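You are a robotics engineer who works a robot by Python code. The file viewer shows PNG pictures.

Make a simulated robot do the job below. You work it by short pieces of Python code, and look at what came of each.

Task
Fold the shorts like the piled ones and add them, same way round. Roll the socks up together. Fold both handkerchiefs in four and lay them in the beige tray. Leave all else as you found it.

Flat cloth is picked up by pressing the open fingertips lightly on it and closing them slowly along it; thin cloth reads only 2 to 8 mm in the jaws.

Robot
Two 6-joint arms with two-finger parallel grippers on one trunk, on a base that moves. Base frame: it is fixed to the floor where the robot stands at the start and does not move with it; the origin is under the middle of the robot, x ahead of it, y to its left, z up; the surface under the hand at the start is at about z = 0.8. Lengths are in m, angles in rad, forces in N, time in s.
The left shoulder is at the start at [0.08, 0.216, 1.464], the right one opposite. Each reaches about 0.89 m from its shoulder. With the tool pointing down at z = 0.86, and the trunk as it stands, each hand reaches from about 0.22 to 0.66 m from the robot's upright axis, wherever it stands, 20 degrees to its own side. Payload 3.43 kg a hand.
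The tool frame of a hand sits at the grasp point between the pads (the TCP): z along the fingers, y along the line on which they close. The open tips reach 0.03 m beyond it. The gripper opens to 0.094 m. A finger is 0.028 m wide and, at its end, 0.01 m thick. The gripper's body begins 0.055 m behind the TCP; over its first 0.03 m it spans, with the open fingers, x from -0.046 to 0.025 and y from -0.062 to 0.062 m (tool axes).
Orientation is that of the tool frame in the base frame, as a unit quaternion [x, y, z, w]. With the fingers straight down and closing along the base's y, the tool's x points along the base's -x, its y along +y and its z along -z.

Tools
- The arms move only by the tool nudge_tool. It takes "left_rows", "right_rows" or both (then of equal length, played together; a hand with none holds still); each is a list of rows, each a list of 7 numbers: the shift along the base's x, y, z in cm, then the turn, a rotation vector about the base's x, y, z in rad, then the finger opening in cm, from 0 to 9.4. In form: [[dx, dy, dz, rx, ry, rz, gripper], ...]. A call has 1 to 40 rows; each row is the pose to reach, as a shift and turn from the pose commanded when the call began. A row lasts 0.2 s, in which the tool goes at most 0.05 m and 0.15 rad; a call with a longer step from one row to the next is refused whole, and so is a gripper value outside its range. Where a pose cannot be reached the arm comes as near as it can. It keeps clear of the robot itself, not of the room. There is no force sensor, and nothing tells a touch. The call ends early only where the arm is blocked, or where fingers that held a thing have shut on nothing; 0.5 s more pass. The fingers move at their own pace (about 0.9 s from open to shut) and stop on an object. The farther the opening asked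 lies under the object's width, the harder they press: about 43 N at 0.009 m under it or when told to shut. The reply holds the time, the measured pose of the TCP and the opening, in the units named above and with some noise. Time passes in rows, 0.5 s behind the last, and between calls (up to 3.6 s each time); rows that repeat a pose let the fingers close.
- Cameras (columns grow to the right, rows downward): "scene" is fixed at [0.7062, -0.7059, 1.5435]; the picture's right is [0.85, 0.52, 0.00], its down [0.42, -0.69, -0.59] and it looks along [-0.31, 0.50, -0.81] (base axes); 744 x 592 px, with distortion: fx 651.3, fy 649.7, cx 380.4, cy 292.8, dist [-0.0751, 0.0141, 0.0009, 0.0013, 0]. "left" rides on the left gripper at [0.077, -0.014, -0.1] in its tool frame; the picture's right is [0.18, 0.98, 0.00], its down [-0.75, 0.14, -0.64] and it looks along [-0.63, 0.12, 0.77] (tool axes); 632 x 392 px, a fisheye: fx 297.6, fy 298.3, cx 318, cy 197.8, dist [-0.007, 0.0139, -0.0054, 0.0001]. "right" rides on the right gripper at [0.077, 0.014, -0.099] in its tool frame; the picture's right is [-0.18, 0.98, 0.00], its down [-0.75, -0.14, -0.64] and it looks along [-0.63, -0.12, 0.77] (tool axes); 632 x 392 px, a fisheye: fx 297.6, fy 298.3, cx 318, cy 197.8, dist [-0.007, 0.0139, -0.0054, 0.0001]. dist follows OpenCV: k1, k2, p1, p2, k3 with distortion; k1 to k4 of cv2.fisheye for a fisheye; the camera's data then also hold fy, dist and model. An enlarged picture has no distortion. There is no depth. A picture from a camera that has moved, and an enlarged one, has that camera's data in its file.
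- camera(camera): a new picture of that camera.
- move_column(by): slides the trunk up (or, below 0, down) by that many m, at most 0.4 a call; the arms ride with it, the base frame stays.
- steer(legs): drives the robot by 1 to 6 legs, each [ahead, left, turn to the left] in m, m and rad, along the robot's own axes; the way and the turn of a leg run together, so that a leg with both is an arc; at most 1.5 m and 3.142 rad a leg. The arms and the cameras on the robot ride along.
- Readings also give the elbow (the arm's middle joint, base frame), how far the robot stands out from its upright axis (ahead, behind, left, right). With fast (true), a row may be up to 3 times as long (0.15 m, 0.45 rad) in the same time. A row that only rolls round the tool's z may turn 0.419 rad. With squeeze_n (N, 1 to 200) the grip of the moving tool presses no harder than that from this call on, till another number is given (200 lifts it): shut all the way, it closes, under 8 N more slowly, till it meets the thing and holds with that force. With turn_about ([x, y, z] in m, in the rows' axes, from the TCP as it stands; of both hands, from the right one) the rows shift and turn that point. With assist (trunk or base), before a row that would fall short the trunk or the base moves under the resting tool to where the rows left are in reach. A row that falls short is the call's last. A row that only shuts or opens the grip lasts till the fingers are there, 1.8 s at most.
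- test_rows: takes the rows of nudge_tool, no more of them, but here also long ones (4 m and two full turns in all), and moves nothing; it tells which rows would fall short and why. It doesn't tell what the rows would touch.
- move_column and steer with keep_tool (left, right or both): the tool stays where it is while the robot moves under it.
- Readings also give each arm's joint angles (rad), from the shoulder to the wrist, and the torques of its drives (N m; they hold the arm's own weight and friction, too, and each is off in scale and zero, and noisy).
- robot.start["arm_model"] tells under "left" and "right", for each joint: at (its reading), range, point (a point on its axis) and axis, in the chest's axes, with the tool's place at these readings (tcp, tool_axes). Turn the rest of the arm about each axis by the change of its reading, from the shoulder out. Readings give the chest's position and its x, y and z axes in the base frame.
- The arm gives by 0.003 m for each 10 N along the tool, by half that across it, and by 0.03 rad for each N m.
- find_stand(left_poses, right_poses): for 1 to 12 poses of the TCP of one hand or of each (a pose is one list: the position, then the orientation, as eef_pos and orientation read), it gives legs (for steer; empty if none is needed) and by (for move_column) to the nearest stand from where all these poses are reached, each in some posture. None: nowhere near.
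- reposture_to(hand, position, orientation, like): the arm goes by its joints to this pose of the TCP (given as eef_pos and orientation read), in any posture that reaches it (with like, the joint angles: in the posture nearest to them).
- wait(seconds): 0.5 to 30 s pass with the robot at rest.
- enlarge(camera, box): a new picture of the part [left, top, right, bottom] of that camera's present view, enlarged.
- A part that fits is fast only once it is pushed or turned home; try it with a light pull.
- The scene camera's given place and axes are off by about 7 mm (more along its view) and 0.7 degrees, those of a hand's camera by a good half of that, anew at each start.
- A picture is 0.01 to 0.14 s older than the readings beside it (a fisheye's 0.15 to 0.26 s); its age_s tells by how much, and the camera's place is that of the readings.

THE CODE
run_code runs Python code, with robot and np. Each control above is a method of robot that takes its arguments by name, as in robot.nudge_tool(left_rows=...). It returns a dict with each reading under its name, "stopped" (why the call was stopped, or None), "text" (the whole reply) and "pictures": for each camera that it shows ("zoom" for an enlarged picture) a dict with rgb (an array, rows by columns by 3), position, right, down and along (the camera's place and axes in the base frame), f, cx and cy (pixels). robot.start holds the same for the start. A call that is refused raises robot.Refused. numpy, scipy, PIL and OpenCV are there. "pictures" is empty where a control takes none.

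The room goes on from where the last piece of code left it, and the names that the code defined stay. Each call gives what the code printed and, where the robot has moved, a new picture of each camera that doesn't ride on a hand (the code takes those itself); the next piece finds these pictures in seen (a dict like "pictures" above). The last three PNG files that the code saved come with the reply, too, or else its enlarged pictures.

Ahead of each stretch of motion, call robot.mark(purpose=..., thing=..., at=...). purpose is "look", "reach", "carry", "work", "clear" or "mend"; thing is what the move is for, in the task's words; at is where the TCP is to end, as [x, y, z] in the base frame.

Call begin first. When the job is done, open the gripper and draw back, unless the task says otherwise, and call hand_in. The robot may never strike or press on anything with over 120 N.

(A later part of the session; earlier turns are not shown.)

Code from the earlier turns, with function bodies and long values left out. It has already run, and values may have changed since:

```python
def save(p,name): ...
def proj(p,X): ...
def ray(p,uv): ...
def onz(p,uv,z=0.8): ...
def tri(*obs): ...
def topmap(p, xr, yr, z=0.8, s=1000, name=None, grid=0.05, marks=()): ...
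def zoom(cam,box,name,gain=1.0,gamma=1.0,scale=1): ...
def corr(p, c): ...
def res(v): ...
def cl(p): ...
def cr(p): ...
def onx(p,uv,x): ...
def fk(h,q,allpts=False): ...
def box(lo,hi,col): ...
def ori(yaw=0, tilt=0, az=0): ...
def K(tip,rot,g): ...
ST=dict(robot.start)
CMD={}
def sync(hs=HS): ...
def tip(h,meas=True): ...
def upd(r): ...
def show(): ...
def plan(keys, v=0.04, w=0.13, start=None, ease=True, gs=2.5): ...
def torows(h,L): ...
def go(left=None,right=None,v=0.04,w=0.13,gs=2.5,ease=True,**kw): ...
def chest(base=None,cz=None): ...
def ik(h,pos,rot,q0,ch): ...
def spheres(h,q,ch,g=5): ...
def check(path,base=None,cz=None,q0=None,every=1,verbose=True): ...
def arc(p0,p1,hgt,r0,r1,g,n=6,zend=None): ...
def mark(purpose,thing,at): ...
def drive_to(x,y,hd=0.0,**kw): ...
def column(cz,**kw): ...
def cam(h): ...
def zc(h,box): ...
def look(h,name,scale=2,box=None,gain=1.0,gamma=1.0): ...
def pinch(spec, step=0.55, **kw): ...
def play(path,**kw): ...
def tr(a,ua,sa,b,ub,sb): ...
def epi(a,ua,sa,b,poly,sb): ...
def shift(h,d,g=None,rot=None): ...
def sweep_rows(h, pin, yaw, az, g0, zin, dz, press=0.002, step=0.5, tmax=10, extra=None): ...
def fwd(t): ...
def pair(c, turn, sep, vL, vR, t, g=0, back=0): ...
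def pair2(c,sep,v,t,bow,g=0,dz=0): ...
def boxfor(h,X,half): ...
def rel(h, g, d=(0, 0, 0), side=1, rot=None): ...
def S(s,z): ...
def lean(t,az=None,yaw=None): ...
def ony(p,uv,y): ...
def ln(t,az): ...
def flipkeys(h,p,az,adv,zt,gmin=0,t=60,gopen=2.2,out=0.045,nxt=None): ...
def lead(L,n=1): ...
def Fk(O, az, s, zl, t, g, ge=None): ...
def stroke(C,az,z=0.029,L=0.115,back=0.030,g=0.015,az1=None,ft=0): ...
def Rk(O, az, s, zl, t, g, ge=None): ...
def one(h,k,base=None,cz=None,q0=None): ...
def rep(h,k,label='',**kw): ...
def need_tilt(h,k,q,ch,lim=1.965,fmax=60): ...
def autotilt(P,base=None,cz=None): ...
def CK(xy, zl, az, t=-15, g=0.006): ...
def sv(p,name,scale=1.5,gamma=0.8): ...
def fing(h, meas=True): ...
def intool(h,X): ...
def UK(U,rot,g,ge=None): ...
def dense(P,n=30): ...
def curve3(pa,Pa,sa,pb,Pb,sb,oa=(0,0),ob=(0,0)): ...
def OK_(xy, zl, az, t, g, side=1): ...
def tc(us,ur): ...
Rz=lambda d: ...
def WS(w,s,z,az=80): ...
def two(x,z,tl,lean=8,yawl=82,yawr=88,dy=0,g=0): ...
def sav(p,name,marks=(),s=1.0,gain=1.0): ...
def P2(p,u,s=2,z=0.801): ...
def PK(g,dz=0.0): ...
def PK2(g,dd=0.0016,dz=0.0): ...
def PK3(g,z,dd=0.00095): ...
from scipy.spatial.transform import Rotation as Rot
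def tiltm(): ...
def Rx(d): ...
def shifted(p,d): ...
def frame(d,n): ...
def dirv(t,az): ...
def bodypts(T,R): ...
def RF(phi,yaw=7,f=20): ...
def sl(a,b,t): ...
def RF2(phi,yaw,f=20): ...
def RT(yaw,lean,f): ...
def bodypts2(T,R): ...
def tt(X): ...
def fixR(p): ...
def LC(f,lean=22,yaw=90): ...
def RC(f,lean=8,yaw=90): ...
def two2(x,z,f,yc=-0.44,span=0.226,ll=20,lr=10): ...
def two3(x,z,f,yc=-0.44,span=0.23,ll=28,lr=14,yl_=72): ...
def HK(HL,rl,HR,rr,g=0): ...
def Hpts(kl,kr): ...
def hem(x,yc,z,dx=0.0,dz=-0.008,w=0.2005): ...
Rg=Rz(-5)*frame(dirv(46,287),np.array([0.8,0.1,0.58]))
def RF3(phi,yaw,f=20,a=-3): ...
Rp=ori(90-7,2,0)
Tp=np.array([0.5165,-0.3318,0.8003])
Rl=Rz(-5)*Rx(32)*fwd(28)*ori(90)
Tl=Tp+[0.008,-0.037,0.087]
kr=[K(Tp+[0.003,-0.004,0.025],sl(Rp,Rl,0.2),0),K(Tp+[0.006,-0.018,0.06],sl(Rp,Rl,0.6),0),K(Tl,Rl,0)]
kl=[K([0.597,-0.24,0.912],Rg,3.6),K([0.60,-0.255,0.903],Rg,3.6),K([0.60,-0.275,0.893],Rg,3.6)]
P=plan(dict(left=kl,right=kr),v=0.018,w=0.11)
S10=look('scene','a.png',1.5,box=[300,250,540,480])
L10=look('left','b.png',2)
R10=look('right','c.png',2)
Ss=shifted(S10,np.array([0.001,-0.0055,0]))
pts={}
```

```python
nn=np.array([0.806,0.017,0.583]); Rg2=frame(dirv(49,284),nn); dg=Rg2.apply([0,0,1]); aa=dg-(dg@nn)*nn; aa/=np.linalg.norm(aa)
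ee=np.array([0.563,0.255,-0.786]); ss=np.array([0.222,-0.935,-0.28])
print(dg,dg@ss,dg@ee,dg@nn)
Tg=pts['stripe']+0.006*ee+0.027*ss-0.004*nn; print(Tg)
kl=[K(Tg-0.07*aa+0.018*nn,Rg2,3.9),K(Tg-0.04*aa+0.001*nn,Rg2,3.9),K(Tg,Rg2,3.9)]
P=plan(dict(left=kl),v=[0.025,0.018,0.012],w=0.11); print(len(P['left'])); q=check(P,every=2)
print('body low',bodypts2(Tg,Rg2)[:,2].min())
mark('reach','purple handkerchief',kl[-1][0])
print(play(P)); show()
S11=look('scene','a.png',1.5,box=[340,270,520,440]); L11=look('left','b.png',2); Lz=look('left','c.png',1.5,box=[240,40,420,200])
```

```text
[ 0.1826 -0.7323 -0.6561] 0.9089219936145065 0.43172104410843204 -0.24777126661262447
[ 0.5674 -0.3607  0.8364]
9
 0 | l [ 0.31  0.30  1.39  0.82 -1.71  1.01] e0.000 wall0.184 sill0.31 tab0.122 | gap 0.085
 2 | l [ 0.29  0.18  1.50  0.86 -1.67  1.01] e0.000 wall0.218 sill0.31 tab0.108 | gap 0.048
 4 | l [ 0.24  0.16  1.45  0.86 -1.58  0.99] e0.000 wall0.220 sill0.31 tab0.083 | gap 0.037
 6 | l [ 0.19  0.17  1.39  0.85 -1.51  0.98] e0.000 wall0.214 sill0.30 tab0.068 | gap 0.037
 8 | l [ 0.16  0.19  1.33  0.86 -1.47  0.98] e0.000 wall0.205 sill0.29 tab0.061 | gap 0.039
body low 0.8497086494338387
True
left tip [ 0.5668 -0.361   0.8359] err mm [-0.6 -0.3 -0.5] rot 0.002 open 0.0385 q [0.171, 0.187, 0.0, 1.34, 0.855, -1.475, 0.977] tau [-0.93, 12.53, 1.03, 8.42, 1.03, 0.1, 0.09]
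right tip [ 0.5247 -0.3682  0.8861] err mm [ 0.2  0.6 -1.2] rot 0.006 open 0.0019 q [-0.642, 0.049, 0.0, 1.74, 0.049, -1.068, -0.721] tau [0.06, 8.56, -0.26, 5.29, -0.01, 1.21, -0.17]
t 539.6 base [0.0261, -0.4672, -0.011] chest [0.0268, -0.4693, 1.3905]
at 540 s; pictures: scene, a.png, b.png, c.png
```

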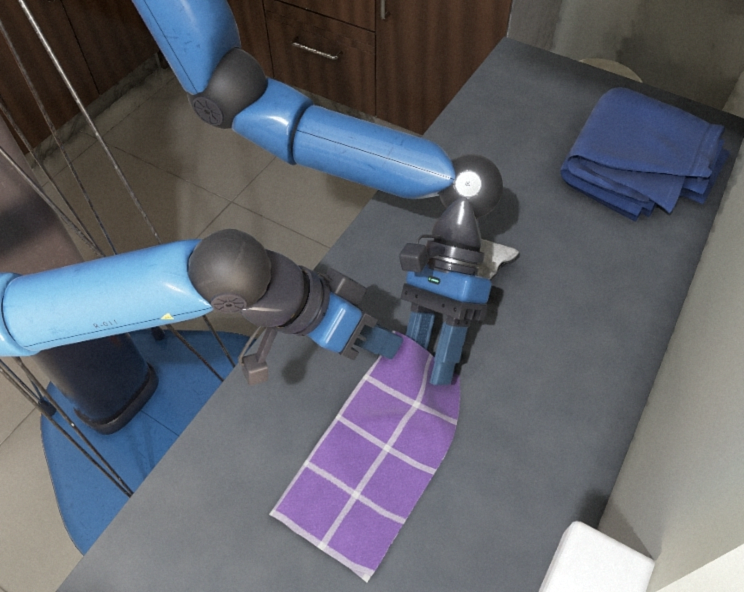

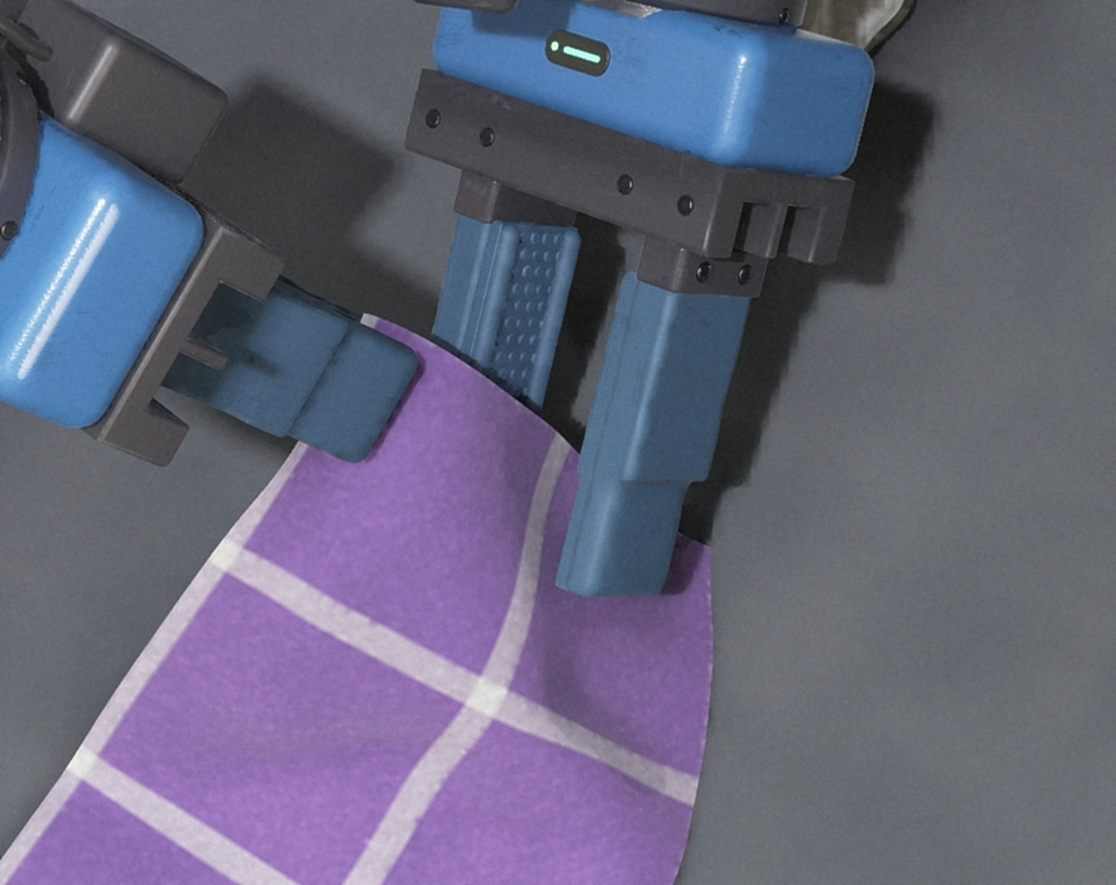

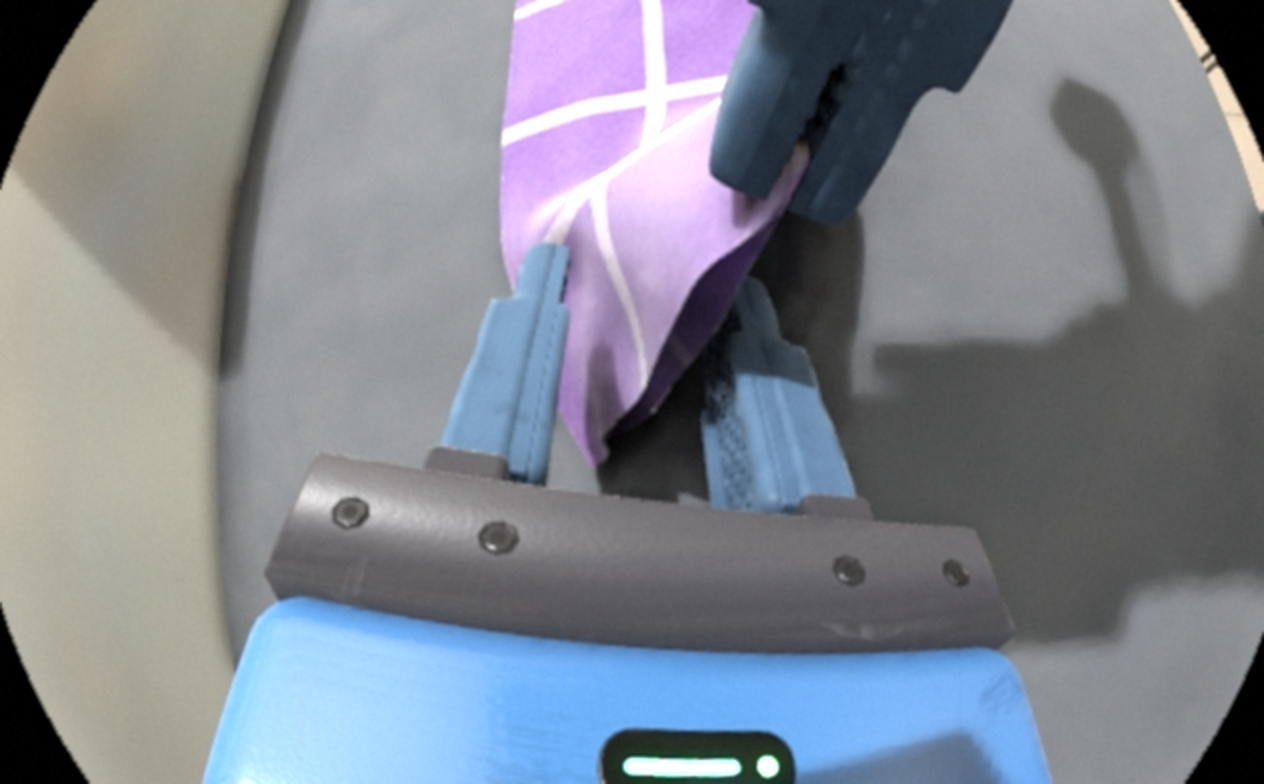

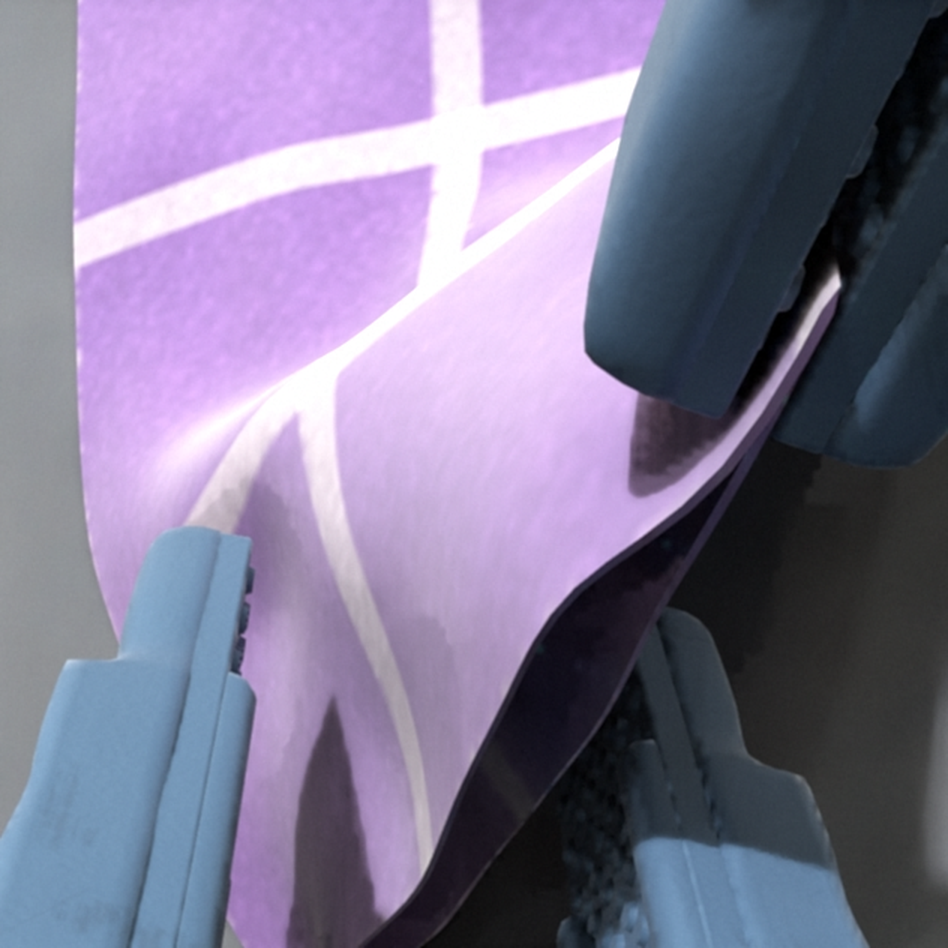

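```python
mark('reach','purple handkerchief',K(Tg,Rg2,0)[0])
P=plan(dict(left=[K(Tg+0.001*aa+0.001*nn,Rg2,2.0),K(Tg+0.002*aa+0.0015*nn,Rg2,0.0),K(Tg+0.003*aa+0.0015*nn,Rg2,0.0)]),v=[0.01,0.01,0.0004],gs=1.0,ease=False); print(len(P['left']))
print(play(P)); show()
Lz=look('left','c.png',1.5,box=[240,40,420,200])
Rpk=ori(20,10,0); dl=Rl.apply([0,0,1])
kr=[K(Tl-0.002*dl,Rl,1.6),K(Tl-0.035*dl,Rl,2.2),K([0.465,-0.48,0.925],sl(Rl,Rpk,0.25),2.6),K([0.42,-0.62,0.925],sl(Rl,Rpk,0.7),3.0),K([0.40,-0.735,0.92],Rpk,3.2)]
P=plan(dict(right=kr),v=[0.01,0.018,0.04,0.042,0.042],w=0.135,gs=0.7); print(len(P['right'])); q=check(P,every=2)
print(robot.test_rows(right_rows=torows('right',P['right']))['text'])
```

```text
7
True
left tip [ 0.5692 -0.3633  0.8355] err mm [-0.6 -0.3 -0.2] rot 0.002 open 0.0065 q [0.166, 0.192, 0.0, 1.33, 0.857, -1.468, 0.979] tau [-0.55, 12.69, 1.15, 8.63, 0.88, 0.33, 0.16]
right tip [ 0.5249 -0.3682  0.8858] err mm [ 0.4  0.6 -1.5] rot 0.005 open 0.0019 q [-0.642, 0.049, 0.0, 1.738, 0.047, -1.068, -0.721] tau [0.02, 9.04, -0.08, 5.42, 0.05, 1.29, -0.11]
t 547.0 base [0.0261, -0.4672, -0.011] chest [0.0268, -0.4694, 1.3905]
15
 0 | r [-0.63  0.04  1.75  0.06 -1.07 -0.73] e0.000 wall0.278 sill0.25 tab0.118 | gap 0.043
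 2 | r [-0.63  0.04  1.76  0.06 -1.07 -0.73] e0.000 wall0.273 sill0.25 tab0.119 | gap 0.043
 4 | r [-0.63 -0.01  1.90  0.05 -1.17 -0.72] e0.000 wall0.289 sill0.26 tab0.145 | gap 0.062
 6 | r [-0.55 -0.13  2.09  0.03 -1.34 -0.60] e0.000 wall0.319 sill0.28 tab0.167 | gap 0.123
 8 | r [-0.42 -0.21  2.22  0.02 -1.49 -0.51] e0.000 wall0.346 sill0.30 tab0.181 | gap 0.191
10 | r [-0.25 -0.25  2.30  0.03 -1.66 -0.45] e0.000 wall0.369 sill0.32 tab0.190 | gap 0.254
12 | r [-0.02 -0.24  2.32  0.04 -1.81 -0.48] e0.000 wall0.386 sill0.33 tab0.195 | gap 0.311
14 | r [ 0.19 -0.20  2.28  0.04 -1.91 -0.53] e0.000 wall0.385 sill0.33 tab0.194 | gap 0.346
every row is in reach
at 547 s; pictures: scene, c.png
```

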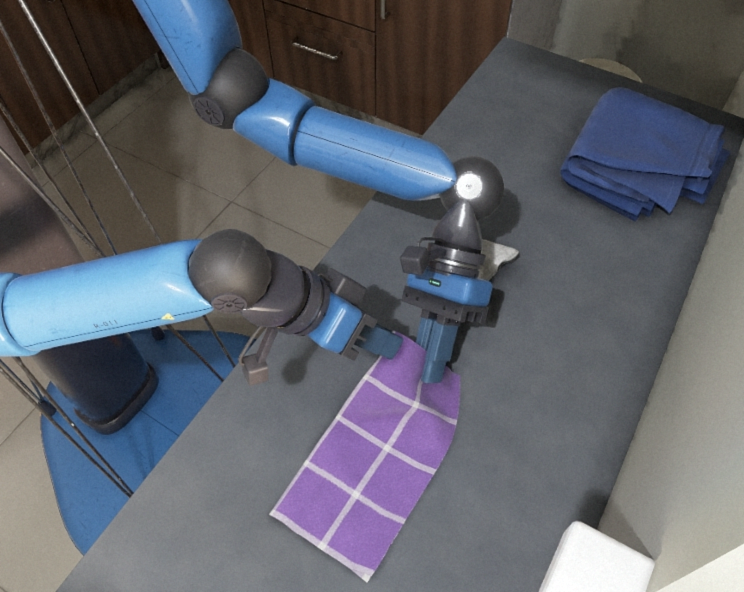

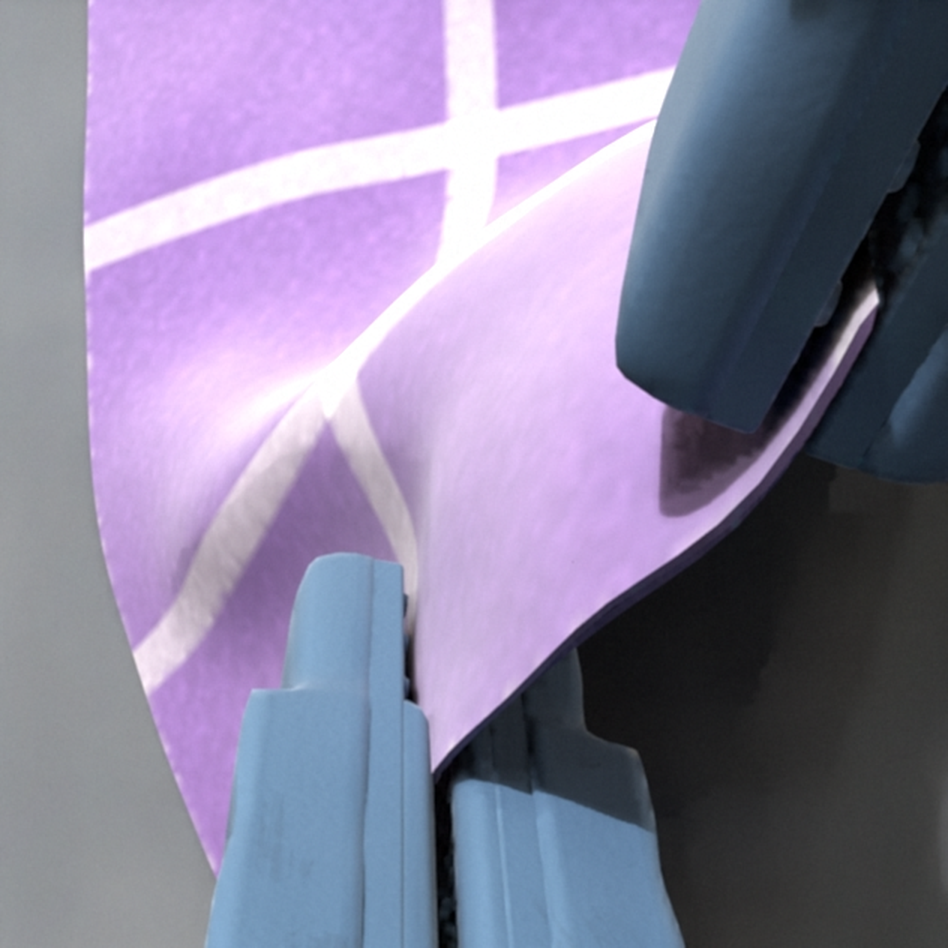

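```python
mark('clear','purple handkerchief',kr[-1][0])
print(play(P))
mark('work','purple handkerchief',CMD['left'][0])
r=drive_to(0.024,-0.52,-0.011,keep_tool='left'); print(r['stopped']); show()
S12=look('scene','a.png',1.5,box=[250,280,530,592]); L12=look('left','b.png',2)
```

```text
True
None
left tip [ 0.569  -0.3614  0.8346] err mm [0. 0. 0.] rot 0.000 open 0.0065 q [0.284, 0.234, 0.0, 1.272, 0.855, -1.548, 0.888] tau [-1.28, 13.12, 1.15, 8.34, 1.03, 0.02, 0.12]
right tip [ 0.3974 -0.7857  0.9188] err mm [0. 0. 0.] rot 0.000 open 0.0316 q [0.173, -0.199, 0.0, 2.278, 0.033, -1.908, -0.522] tau [-0.06, 3.37, -0.2, 4.56, -0.08, 0.35, -0.15]
t 552.4 base [0.0232, -0.519, -0.014] chest [0.0243, -0.5201, 1.3905]
at 553 s; pictures: scene, a.png, b.png
```

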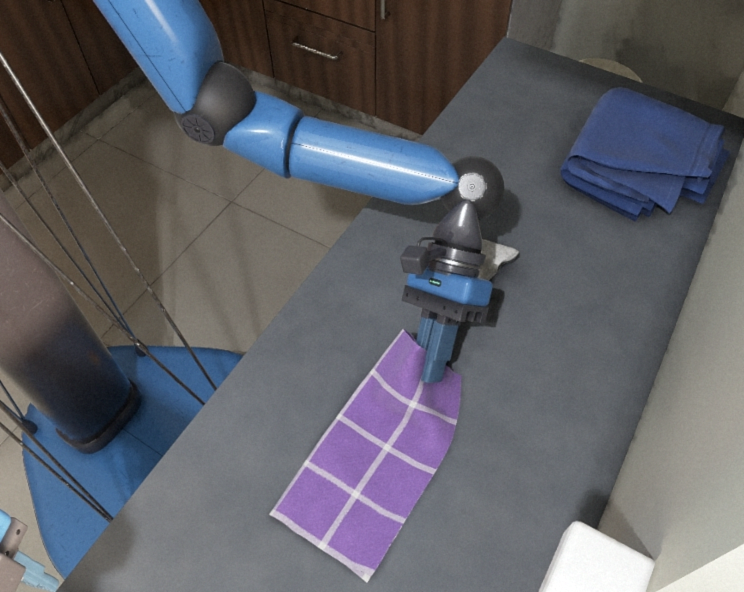

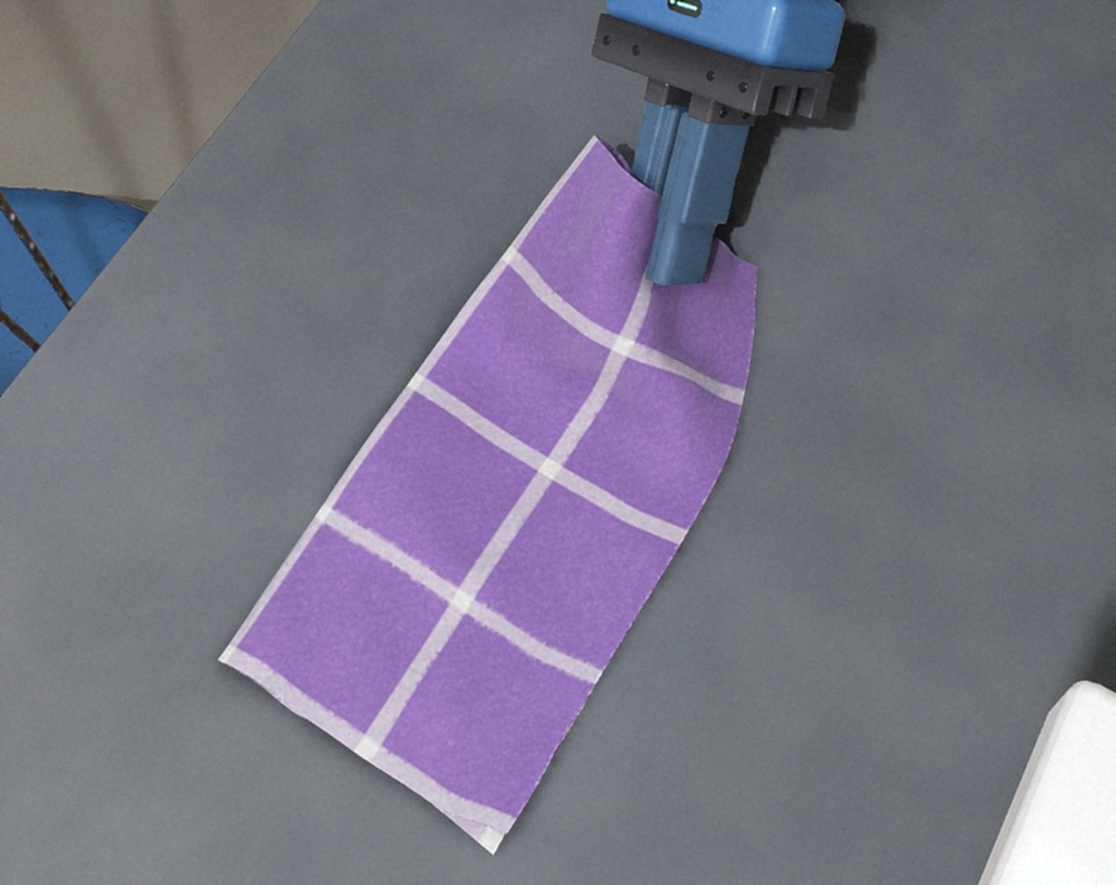

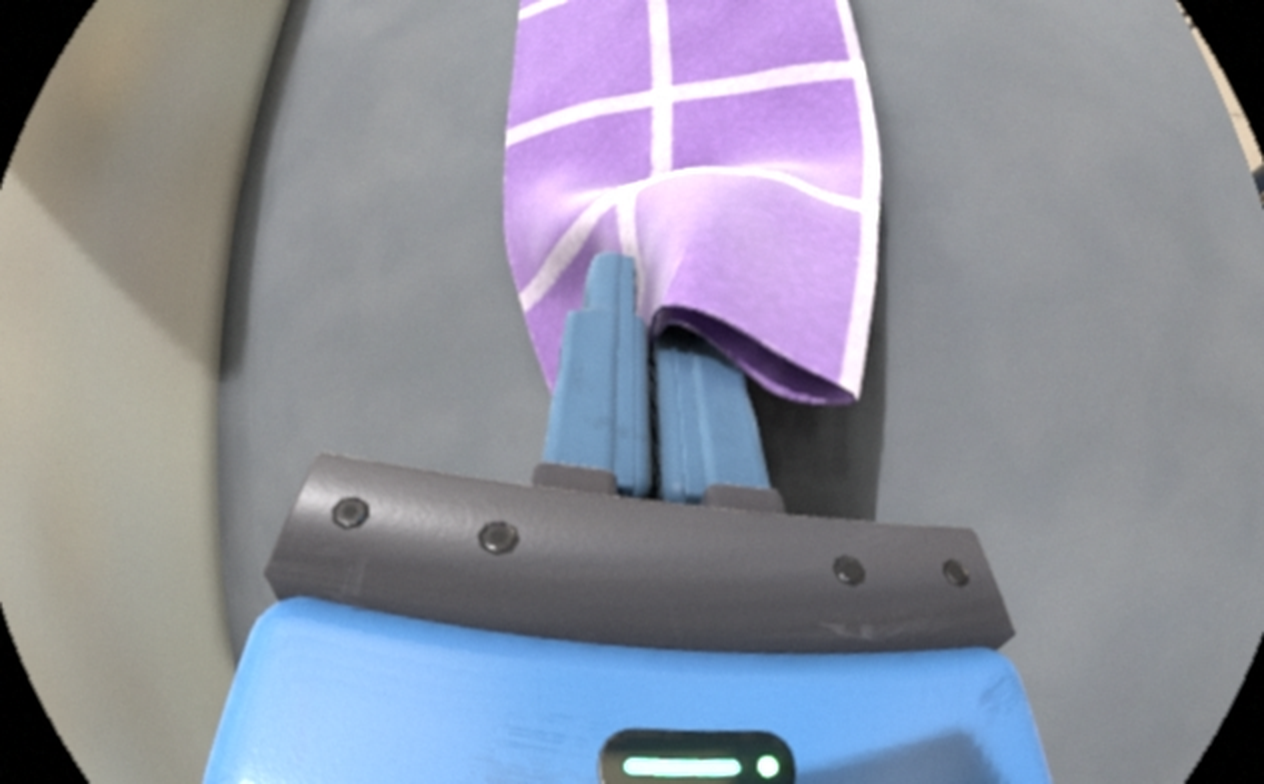

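```python
print(CMD['left'][2],CMD['right'][2])
CMD['left']=(CMD['left'][0],CMD['left'][1],0.0)
r0=CMD['left'][1]
def RF3(phi,yaw,f=22,a=-2): return Rz(a)*Rx(phi)*fwd(f)*ori(yaw,0,0)
kl=[K([0.574,-0.388,0.874],sl(r0,RF3(0,14),0.45),0),K([0.577,-0.45,0.897],RF3(0,14),0),K([0.577,-0.50,0.884],RF3(24,28),0)]
P=plan(dict(left=kl),v=0.018,w=0.11); print(len(P['left'])); q=check(P,every=2)
mark('work','purple handkerchief',kl[-1][0])
print(play(P)); show()
S13=look('scene','a.png',1.5,box=[250,330,500,592]); L13=look('left','b.png',2); R13=look('right','c.png',2)
```

```text
0.0 3.2
18
 0 | l [ 0.27  0.23  1.31  0.82 -1.55  0.88] e0.000 wall0.202 sill0.28 tab0.066 | gap 0.363
 2 | l [ 0.20  0.22  1.44  0.69 -1.59  0.85] e0.000 wall0.202 sill0.26 tab0.090 | gap 0.354
 4 | l [ 0.12  0.21  1.54  0.55 -1.61  0.80] e0.000 wall0.204 sill0.23 tab0.111 | gap 0.344
 6 | l [ 0.03  0.20  1.63  0.41 -1.62  0.74] e0.000 wall0.208 sill0.21 tab0.129 | gap 0.319
 8 | l [-0.07  0.19  1.70  0.26 -1.62  0.68] e0.000 wall0.216 sill0.20 tab0.143 | gap 0.291
10 | l [-0.18  0.18  1.74  0.10 -1.61  0.62] e0.000 wall0.222 sill0.19 tab0.156 | gap 0.264
12 | l [-0.30  0.17  1.76 -0.06 -1.58  0.56] e0.000 wall0.228 sill0.19 tab0.163 | gap 0.239
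14 | l [-0.44  0.21  1.69 -0.28 -1.58  0.67] e0.000 wall0.229 sill0.19 tab0.164 | gap 0.199
16 | l [-0.59  0.30  1.50 -0.50 -1.62  0.88] e0.000 wall0.228 sill0.18 tab0.142 | gap 0.155
17 | l [-0.62  0.33  1.42 -0.55 -1.63  0.94] e0.000 wall0.228 sill0.18 tab0.134 | gap 0.138
True
left tip [ 0.5773 -0.5009  0.8841] err mm [ 0.3 -0.9  0.1] rot 0.007 open 0.0063 q [-0.621, 0.325, 0.0, 1.438, -0.552, -1.632, 0.934] tau [-1.2, 14.99, 1.09, 8.94, -0.74, 0.31, 0.11]
right tip [ 0.3974 -0.7866  0.9183] err mm [-0.  -0.8 -0.4] rot 0.002 open 0.0316 q [0.173, -0.199, 0.0, 2.278, 0.031, -1.908, -0.522] tau [0.45, 3.69, -0.07, 4.39, 0.07, 0.32, -0.17]
t 556.9 base [0.0233, -0.5191, -0.014] chest [0.0243, -0.5215, 1.3905]
at 559 s; pictures: scene, a.png, b.png, c.png
```

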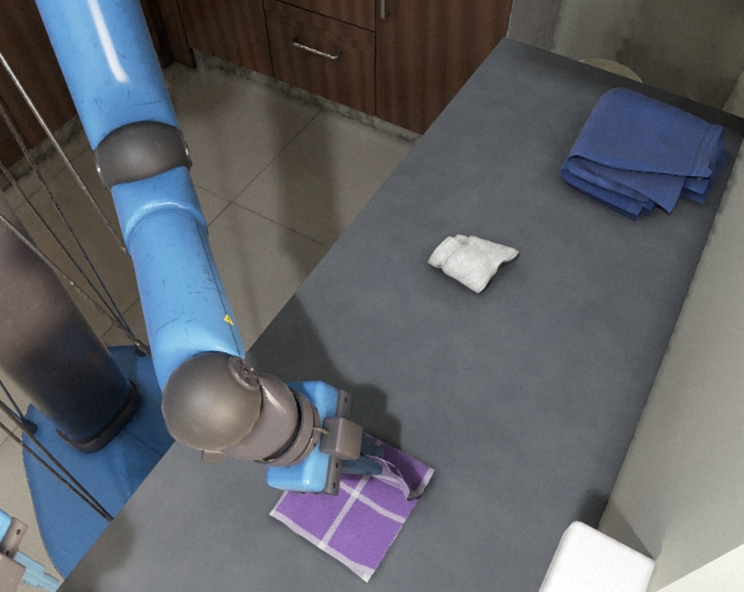

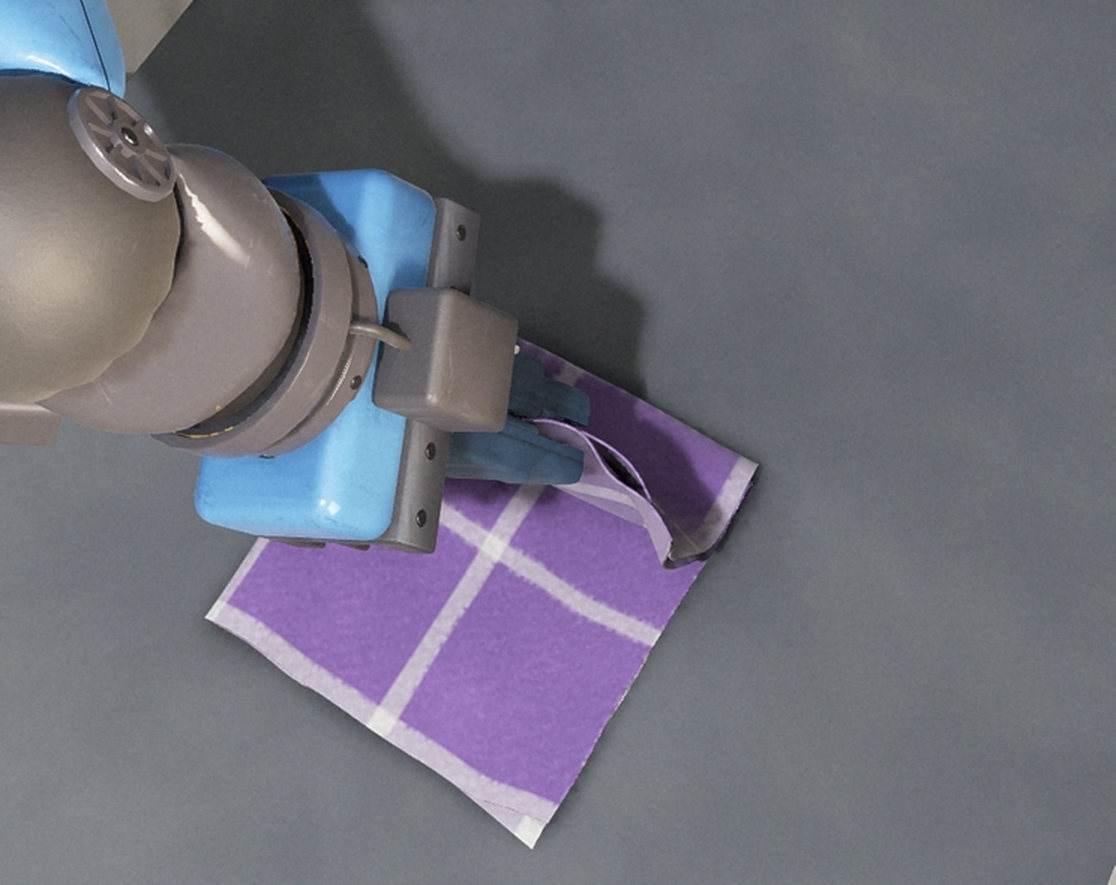

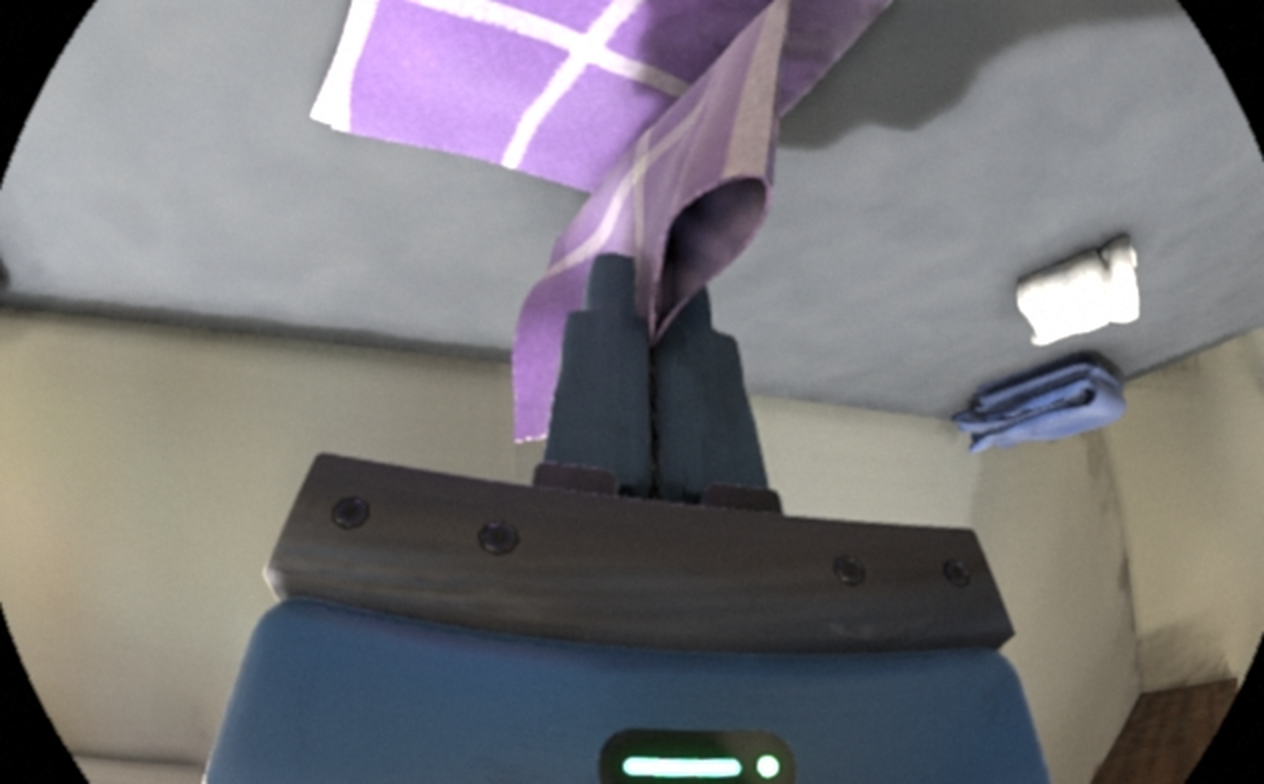

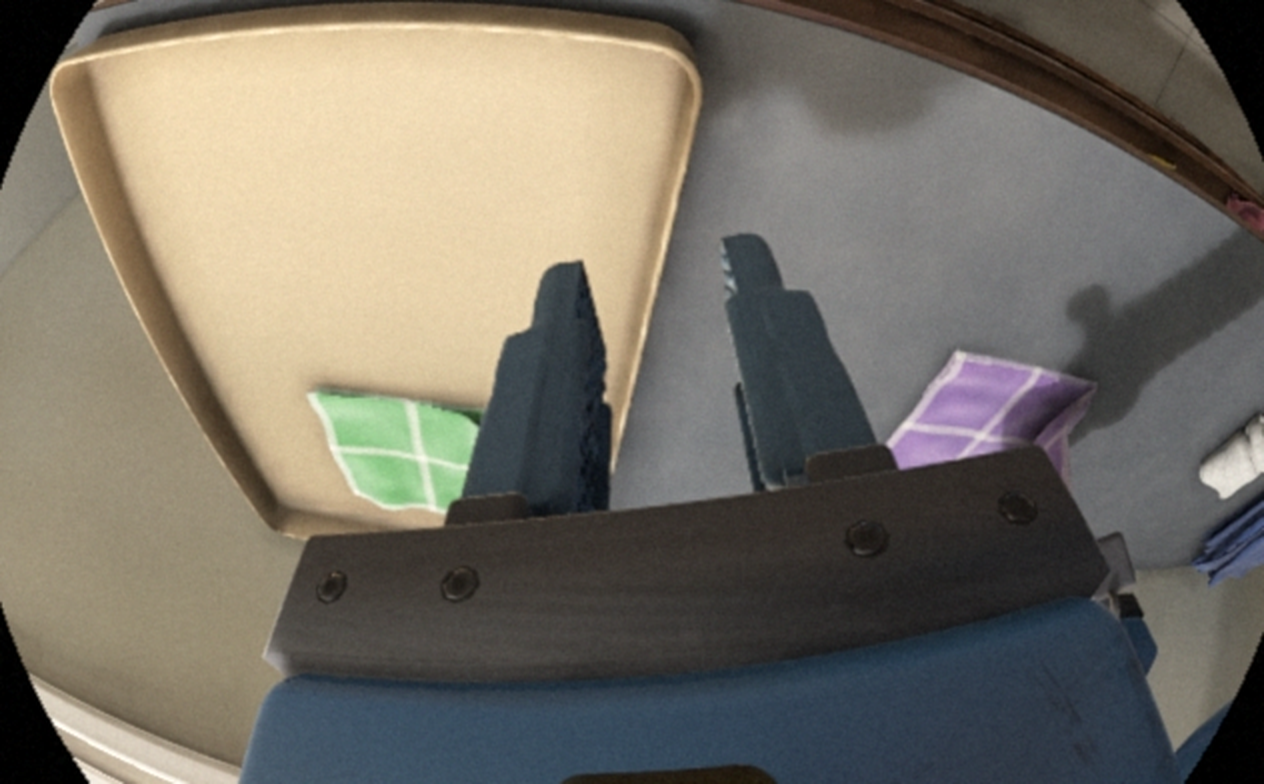

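```python
Ss=shifted(S13,np.array([0.001,-0.0055,0]))
print('far corner',tr(Ss,(668,567),1.5,L13,(517,441),2))
print('ends',P2(Ss,(206,618),1.5,0.806),P2(Ss,(532,848),1.5),P2(L13,(310,118),2,0.801), P2(L13,(510,167),2,0.803),P2(Ss,(378,733),1.5,0.803))
print('fold2 far',P2(Ss,(758,464),1.5,0.81),'fold2',P2(Ss,(570,365),1.5,0.81))
M=Rot.from_quat(ST['left_orientation']).as_matrix(); T=tip('left')
D=ray(L13,np.array([766,190])/2)
for t in (0.07,0.08,0.09,0.1): X=L13['position']+t*D/np.linalg.norm(D); print(t,X,M.T@(X-T))
Rf=fixR(R13); print('R',P2(Rf,(957,351),2,0.806),P2(Rf,(1096,383),2,0.81))
```

```text
far corner (array([ 0.6297, -0.5174,  0.904 ]), np.float64(0.0061))
ends [ 0.4942 -0.5904  0.806 ] [ 0.6263 -0.5944  0.801 ] [ 0.6269 -0.5894  0.801 ] [ 0.6267 -0.5136  0.803 ] [ 0.5644 -0.5908  0.803 ]
fold2 far [ 0.6297 -0.4481  0.81  ] fold2 [ 0.5541 -0.4507  0.81  ]
0.07 [ 0.5031 -0.5341  0.9108] [ 0.0569  0.0053 -0.0638]
0.08 [ 0.5079 -0.5277  0.9049] [ 0.0541  0.008  -0.0546]
0.09 [ 0.5128 -0.5212  0.8991] [ 0.0512  0.0107 -0.0454]
0.1 [ 0.5177 -0.5147  0.8932] [ 0.0484  0.0133 -0.0362]
R [ 0.4908 -0.5886  0.806 ] [ 0.4881 -0.4602  0.81  ]
at 559 s; pictures: none, as the robot has not moved
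```

```python
kl=[K([0.5765,-0.537,0.848],RF3(33,26),0),K([0.575,-0.559,0.815],RF3(34,12),0)]
P=plan(dict(left=kl),v=0.014,w=0.09); print(len(P['left'])); q=check(P,every=2)
print('body low',bodypts2(np.array([0.575,-0.559,0.815]),RF3(34,12))[:,2].min())
mark('work','purple handkerchief',kl[-1][0])
print(play(P)); show()
S14=look('scene','a.png',1.5,box=[250,380,470,592]); L14=look('left','b.png',2); R14=look('right','c.png',1.5,box=[420,140,580,260])
```

```text
8
 0 | l [-0.64  0.35  1.38 -0.57 -1.63  0.95] e0.000 wall0.228 sill0.18 tab0.128 | gap 0.129
 2 | l [-0.69  0.41  1.21 -0.63 -1.60  1.01] e0.000 wall0.228 sill0.19 tab0.104 | gap 0.099
 4 | l [-0.74  0.49  1.00 -0.68 -1.56  1.05] e0.000 wall0.229 sill0.20 tab0.080 | gap 0.075
 6 | l [-0.76  0.56  0.80 -0.69 -1.48  0.98] e0.000 wall0.231 sill0.21 tab0.058 | gap 0.062
 7 | l [-0.77  0.59  0.74 -0.69 -1.46  0.97] e0.000 wall0.231 sill0.21 tab0.051 | gap 0.060
body low 0.83992697408453
True
left tip [ 0.5747 -0.5593  0.8152] err mm [-0.3 -0.3  0.2] rot 0.002 open 0.0063 q [-0.766, 0.572, 0.0, 0.766, -0.691, -1.464, 0.956] tau [-0.61, 18.43, 1.35, 7.82, -0.65, -0.18, 0.05]
right tip [ 0.3972 -0.7864  0.9185] err mm [-0.2 -0.6 -0.2] rot 0.002 open 0.0316 q [0.173, -0.199, 0.0, 2.278, 0.031, -1.908, -0.522] tau [0.26, 3.68, -0.08, 4.7, 0.01, 0.37, -0.15]
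t 561.0 base [0.0233, -0.519, -0.014] chest [0.0241, -0.5212, 1.3905]
at 563 s; pictures: scene, a.png, b.png, c.png
```

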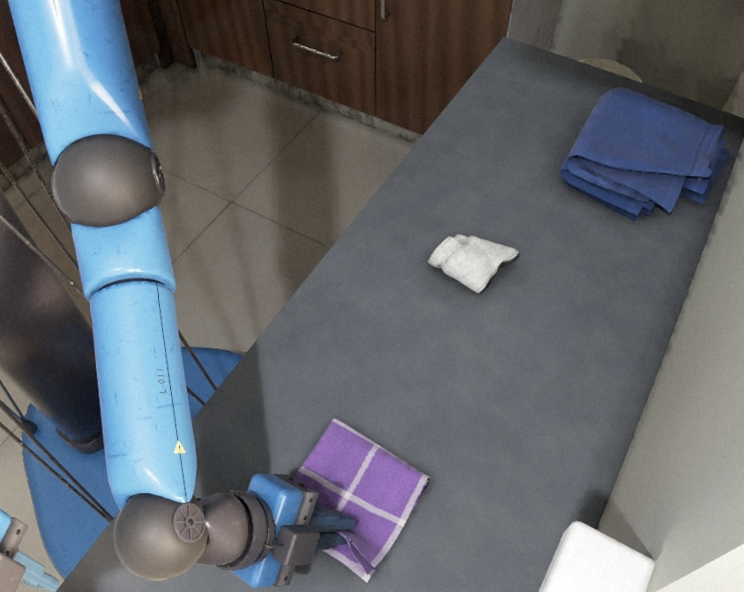

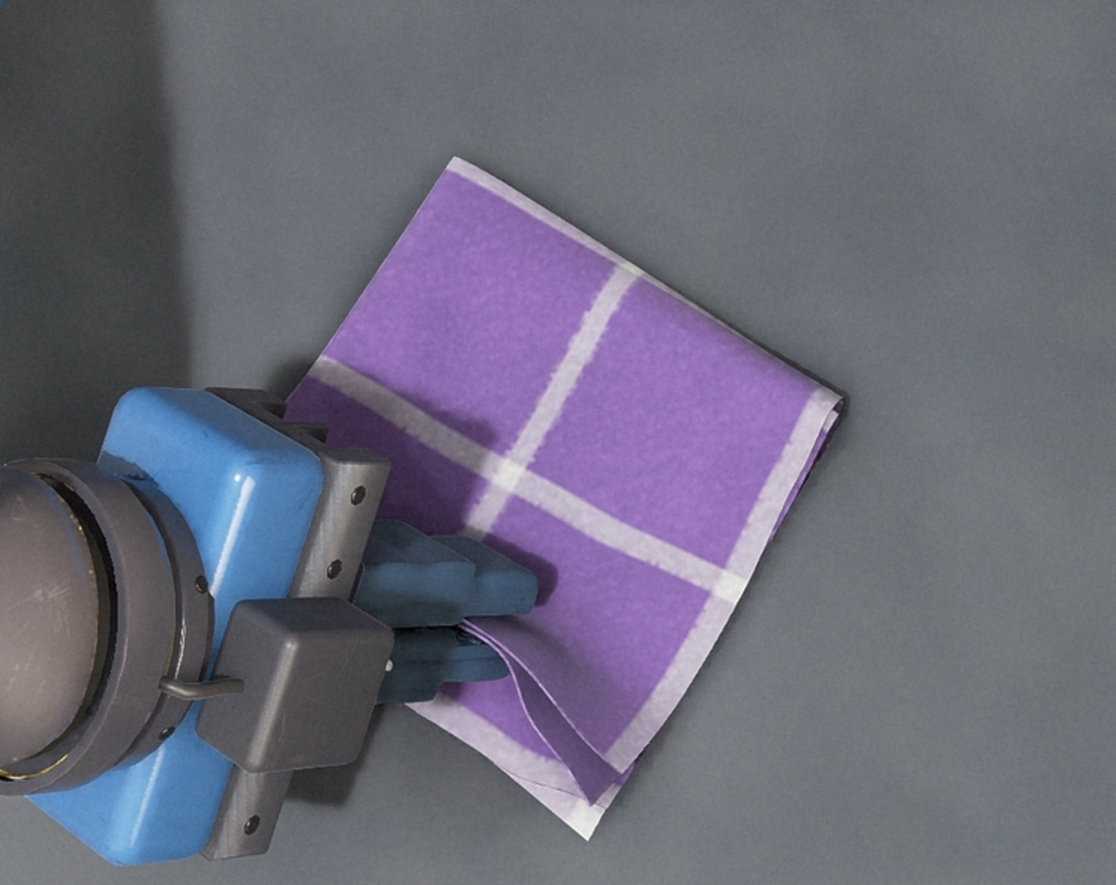

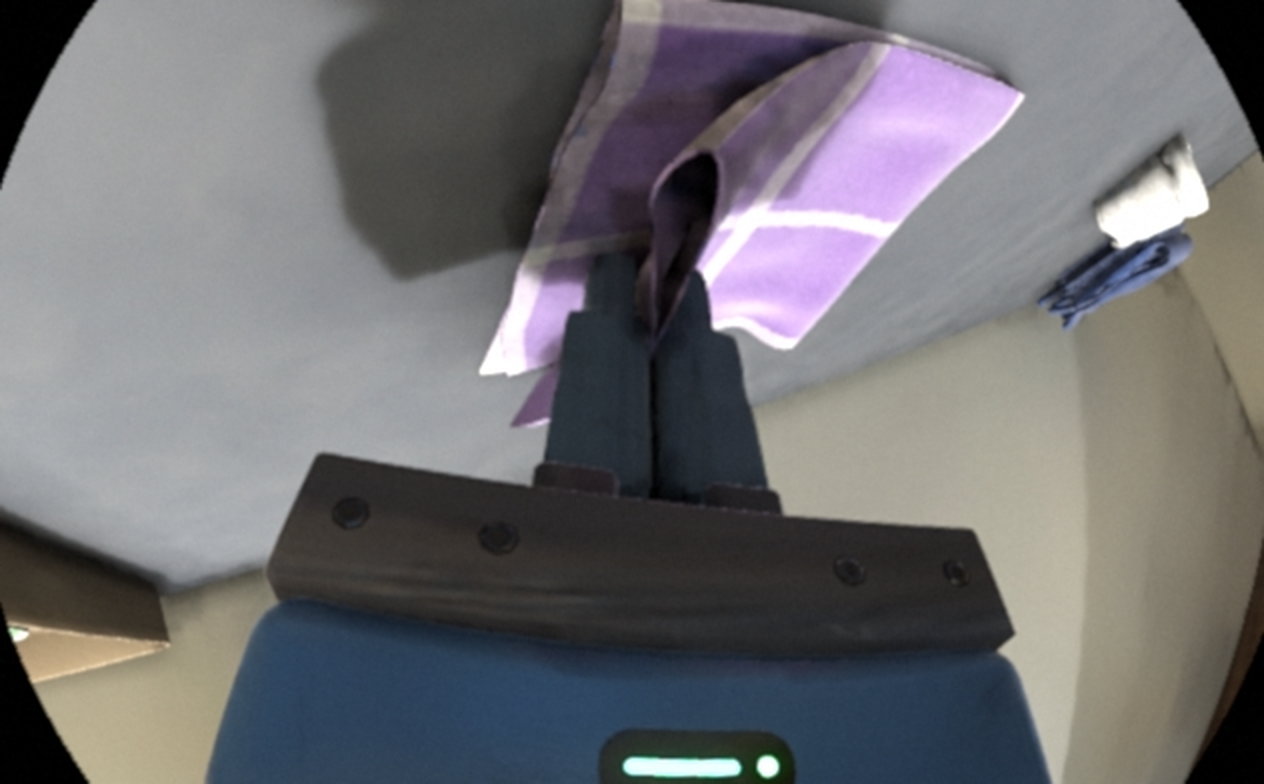

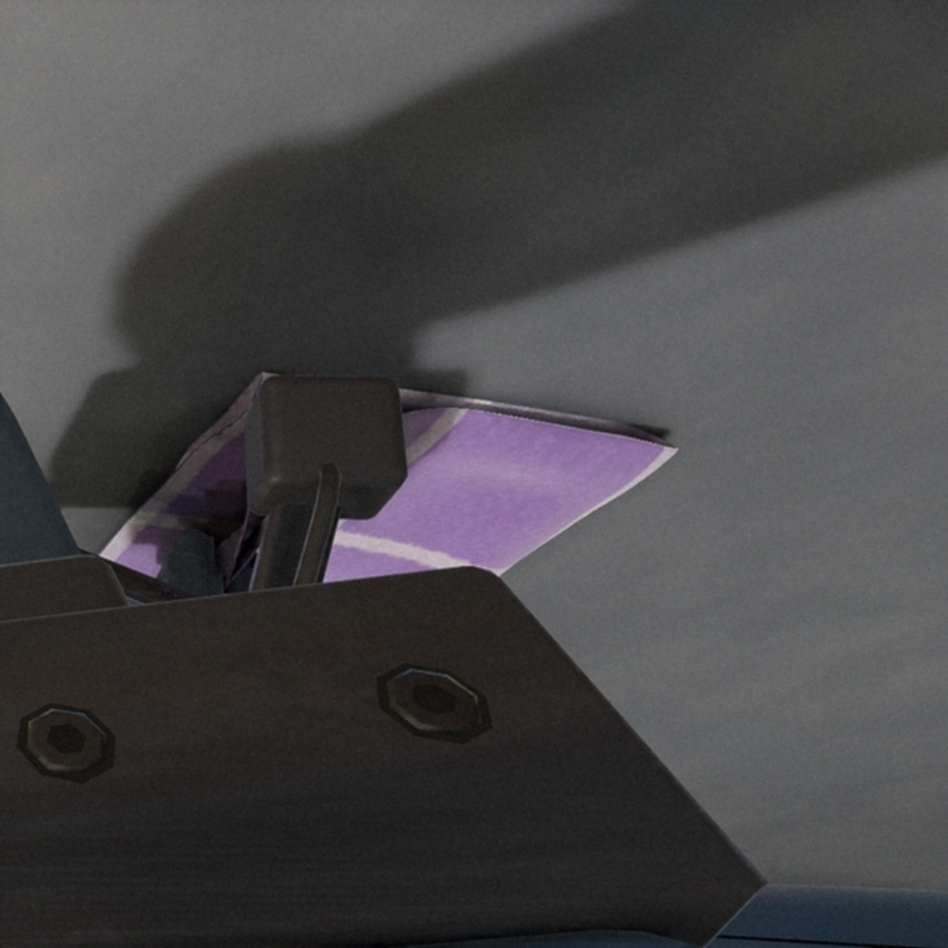

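```python
rl=CMD['left'][1]; T=tip('left',False); dz=rl.apply([0,0,1]); dy=rl.apply([0,1,0]); print(dy,dz)
Rhome=ori(-10,12,0)
kl=[K(T+0.0065*dy-0.001*dz,rl,1.9),K(T+0.007*dy-0.018*dz,rl,2.0),K(T+0.008*dy-0.042*dz,rl,2.1),K([0.55,-0.55,0.89],RF3(26,10),2.3),K([0.51,-0.42,0.94],sl(rl,Rhome,0.65),2.8),K([0.44,-0.26,0.97],Rhome,3.5)]
P=plan(dict(left=kl),v=[0.01,0.01,0.014,0.03,0.042,0.042],w=0.12,gs=0.7); print(len(P['left'])); q=check(P,every=2)
mark('clear','purple handkerchief',kl[-1][0])
print(play(P)); show()
S15=look('scene','a.png',1.5,box=[250,380,470,592]); R15=look('right','c.png',1.5,box=[420,140,580,260])
```

```text
[-0.1628  0.8607  0.4824] [ 0.3925  0.5051 -0.7687]
17
 0 | l [-0.76  0.58  0.75 -0.69 -1.46  0.96] e0.000 wall0.231 sill0.21 tab0.051 | gap 0.061
 2 | l [-0.76  0.56  0.80 -0.69 -1.48  0.94] e0.000 wall0.231 sill0.21 tab0.054 | gap 0.062
 4 | l [-0.78  0.54  0.87 -0.69 -1.54  0.92] e0.000 wall0.238 sill0.21 tab0.068 | gap 0.051
 6 | l [-0.81  0.51  1.01 -0.67 -1.62  0.87] e0.000 wall0.248 sill0.21 tab0.093 | gap 0.040
 8 | l [-0.72  0.34  1.47 -0.56 -1.73  0.65] e0.000 wall0.259 sill0.21 tab0.149 | gap 0.101
10 | l [-0.55  0.18  1.83 -0.41 -1.83  0.37] e0.000 wall0.278 sill0.22 tab0.187 | gap 0.192
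12 | l [-0.33  0.06  2.08 -0.25 -1.91  0.13] e0.000 wall0.298 sill0.27 tab0.214 | gap 0.265
14 | l [-0.07 -0.02  2.24 -0.09 -1.98 -0.11] e0.000 wall0.324 sill0.33 tab0.234 | gap 0.312
16 | l [ 0.17 -0.07  2.31  0.04 -2.01 -0.31] e0.007 wall0.350 sill0.39 tab0.240 | gap 0.314
NOT RUN: left hand would fall short: row 17 (row 17: joint 5 at its end (1 is at the shoulder); short by 0.023 m and 0.035 rad; the last pose is in reach with the trunk moved by 0.05 m; with assist the robot looks for a place from which the rows are in reach)
False
left tip [ 0.5747 -0.5593  0.8152] err mm [-0.3 -0.3  0.2] rot 0.002 open 0.0063 q [-0.766, 0.572, 0.0, 0.766, -0.691, -1.464, 0.956] tau [-0.61, 18.43, 1.35, 7.82, -0.65, -0.18, 0.05]
right tip [ 0.3972 -0.7864  0.9185] err mm [-0.2 -0.6 -0.2] rot 0.002 open 0.0316 q [0.173, -0.199, 0.0, 2.278, 0.031, -1.908, -0.522] tau [0.26, 3.68, -0.08, 4.7, 0.01, 0.37, -0.15]
t 561.0 base [0.0233, -0.519, -0.014] chest [0.0241, -0.5212, 1.3905]
at 563 s; pictures: scene, a.png, c.png
```

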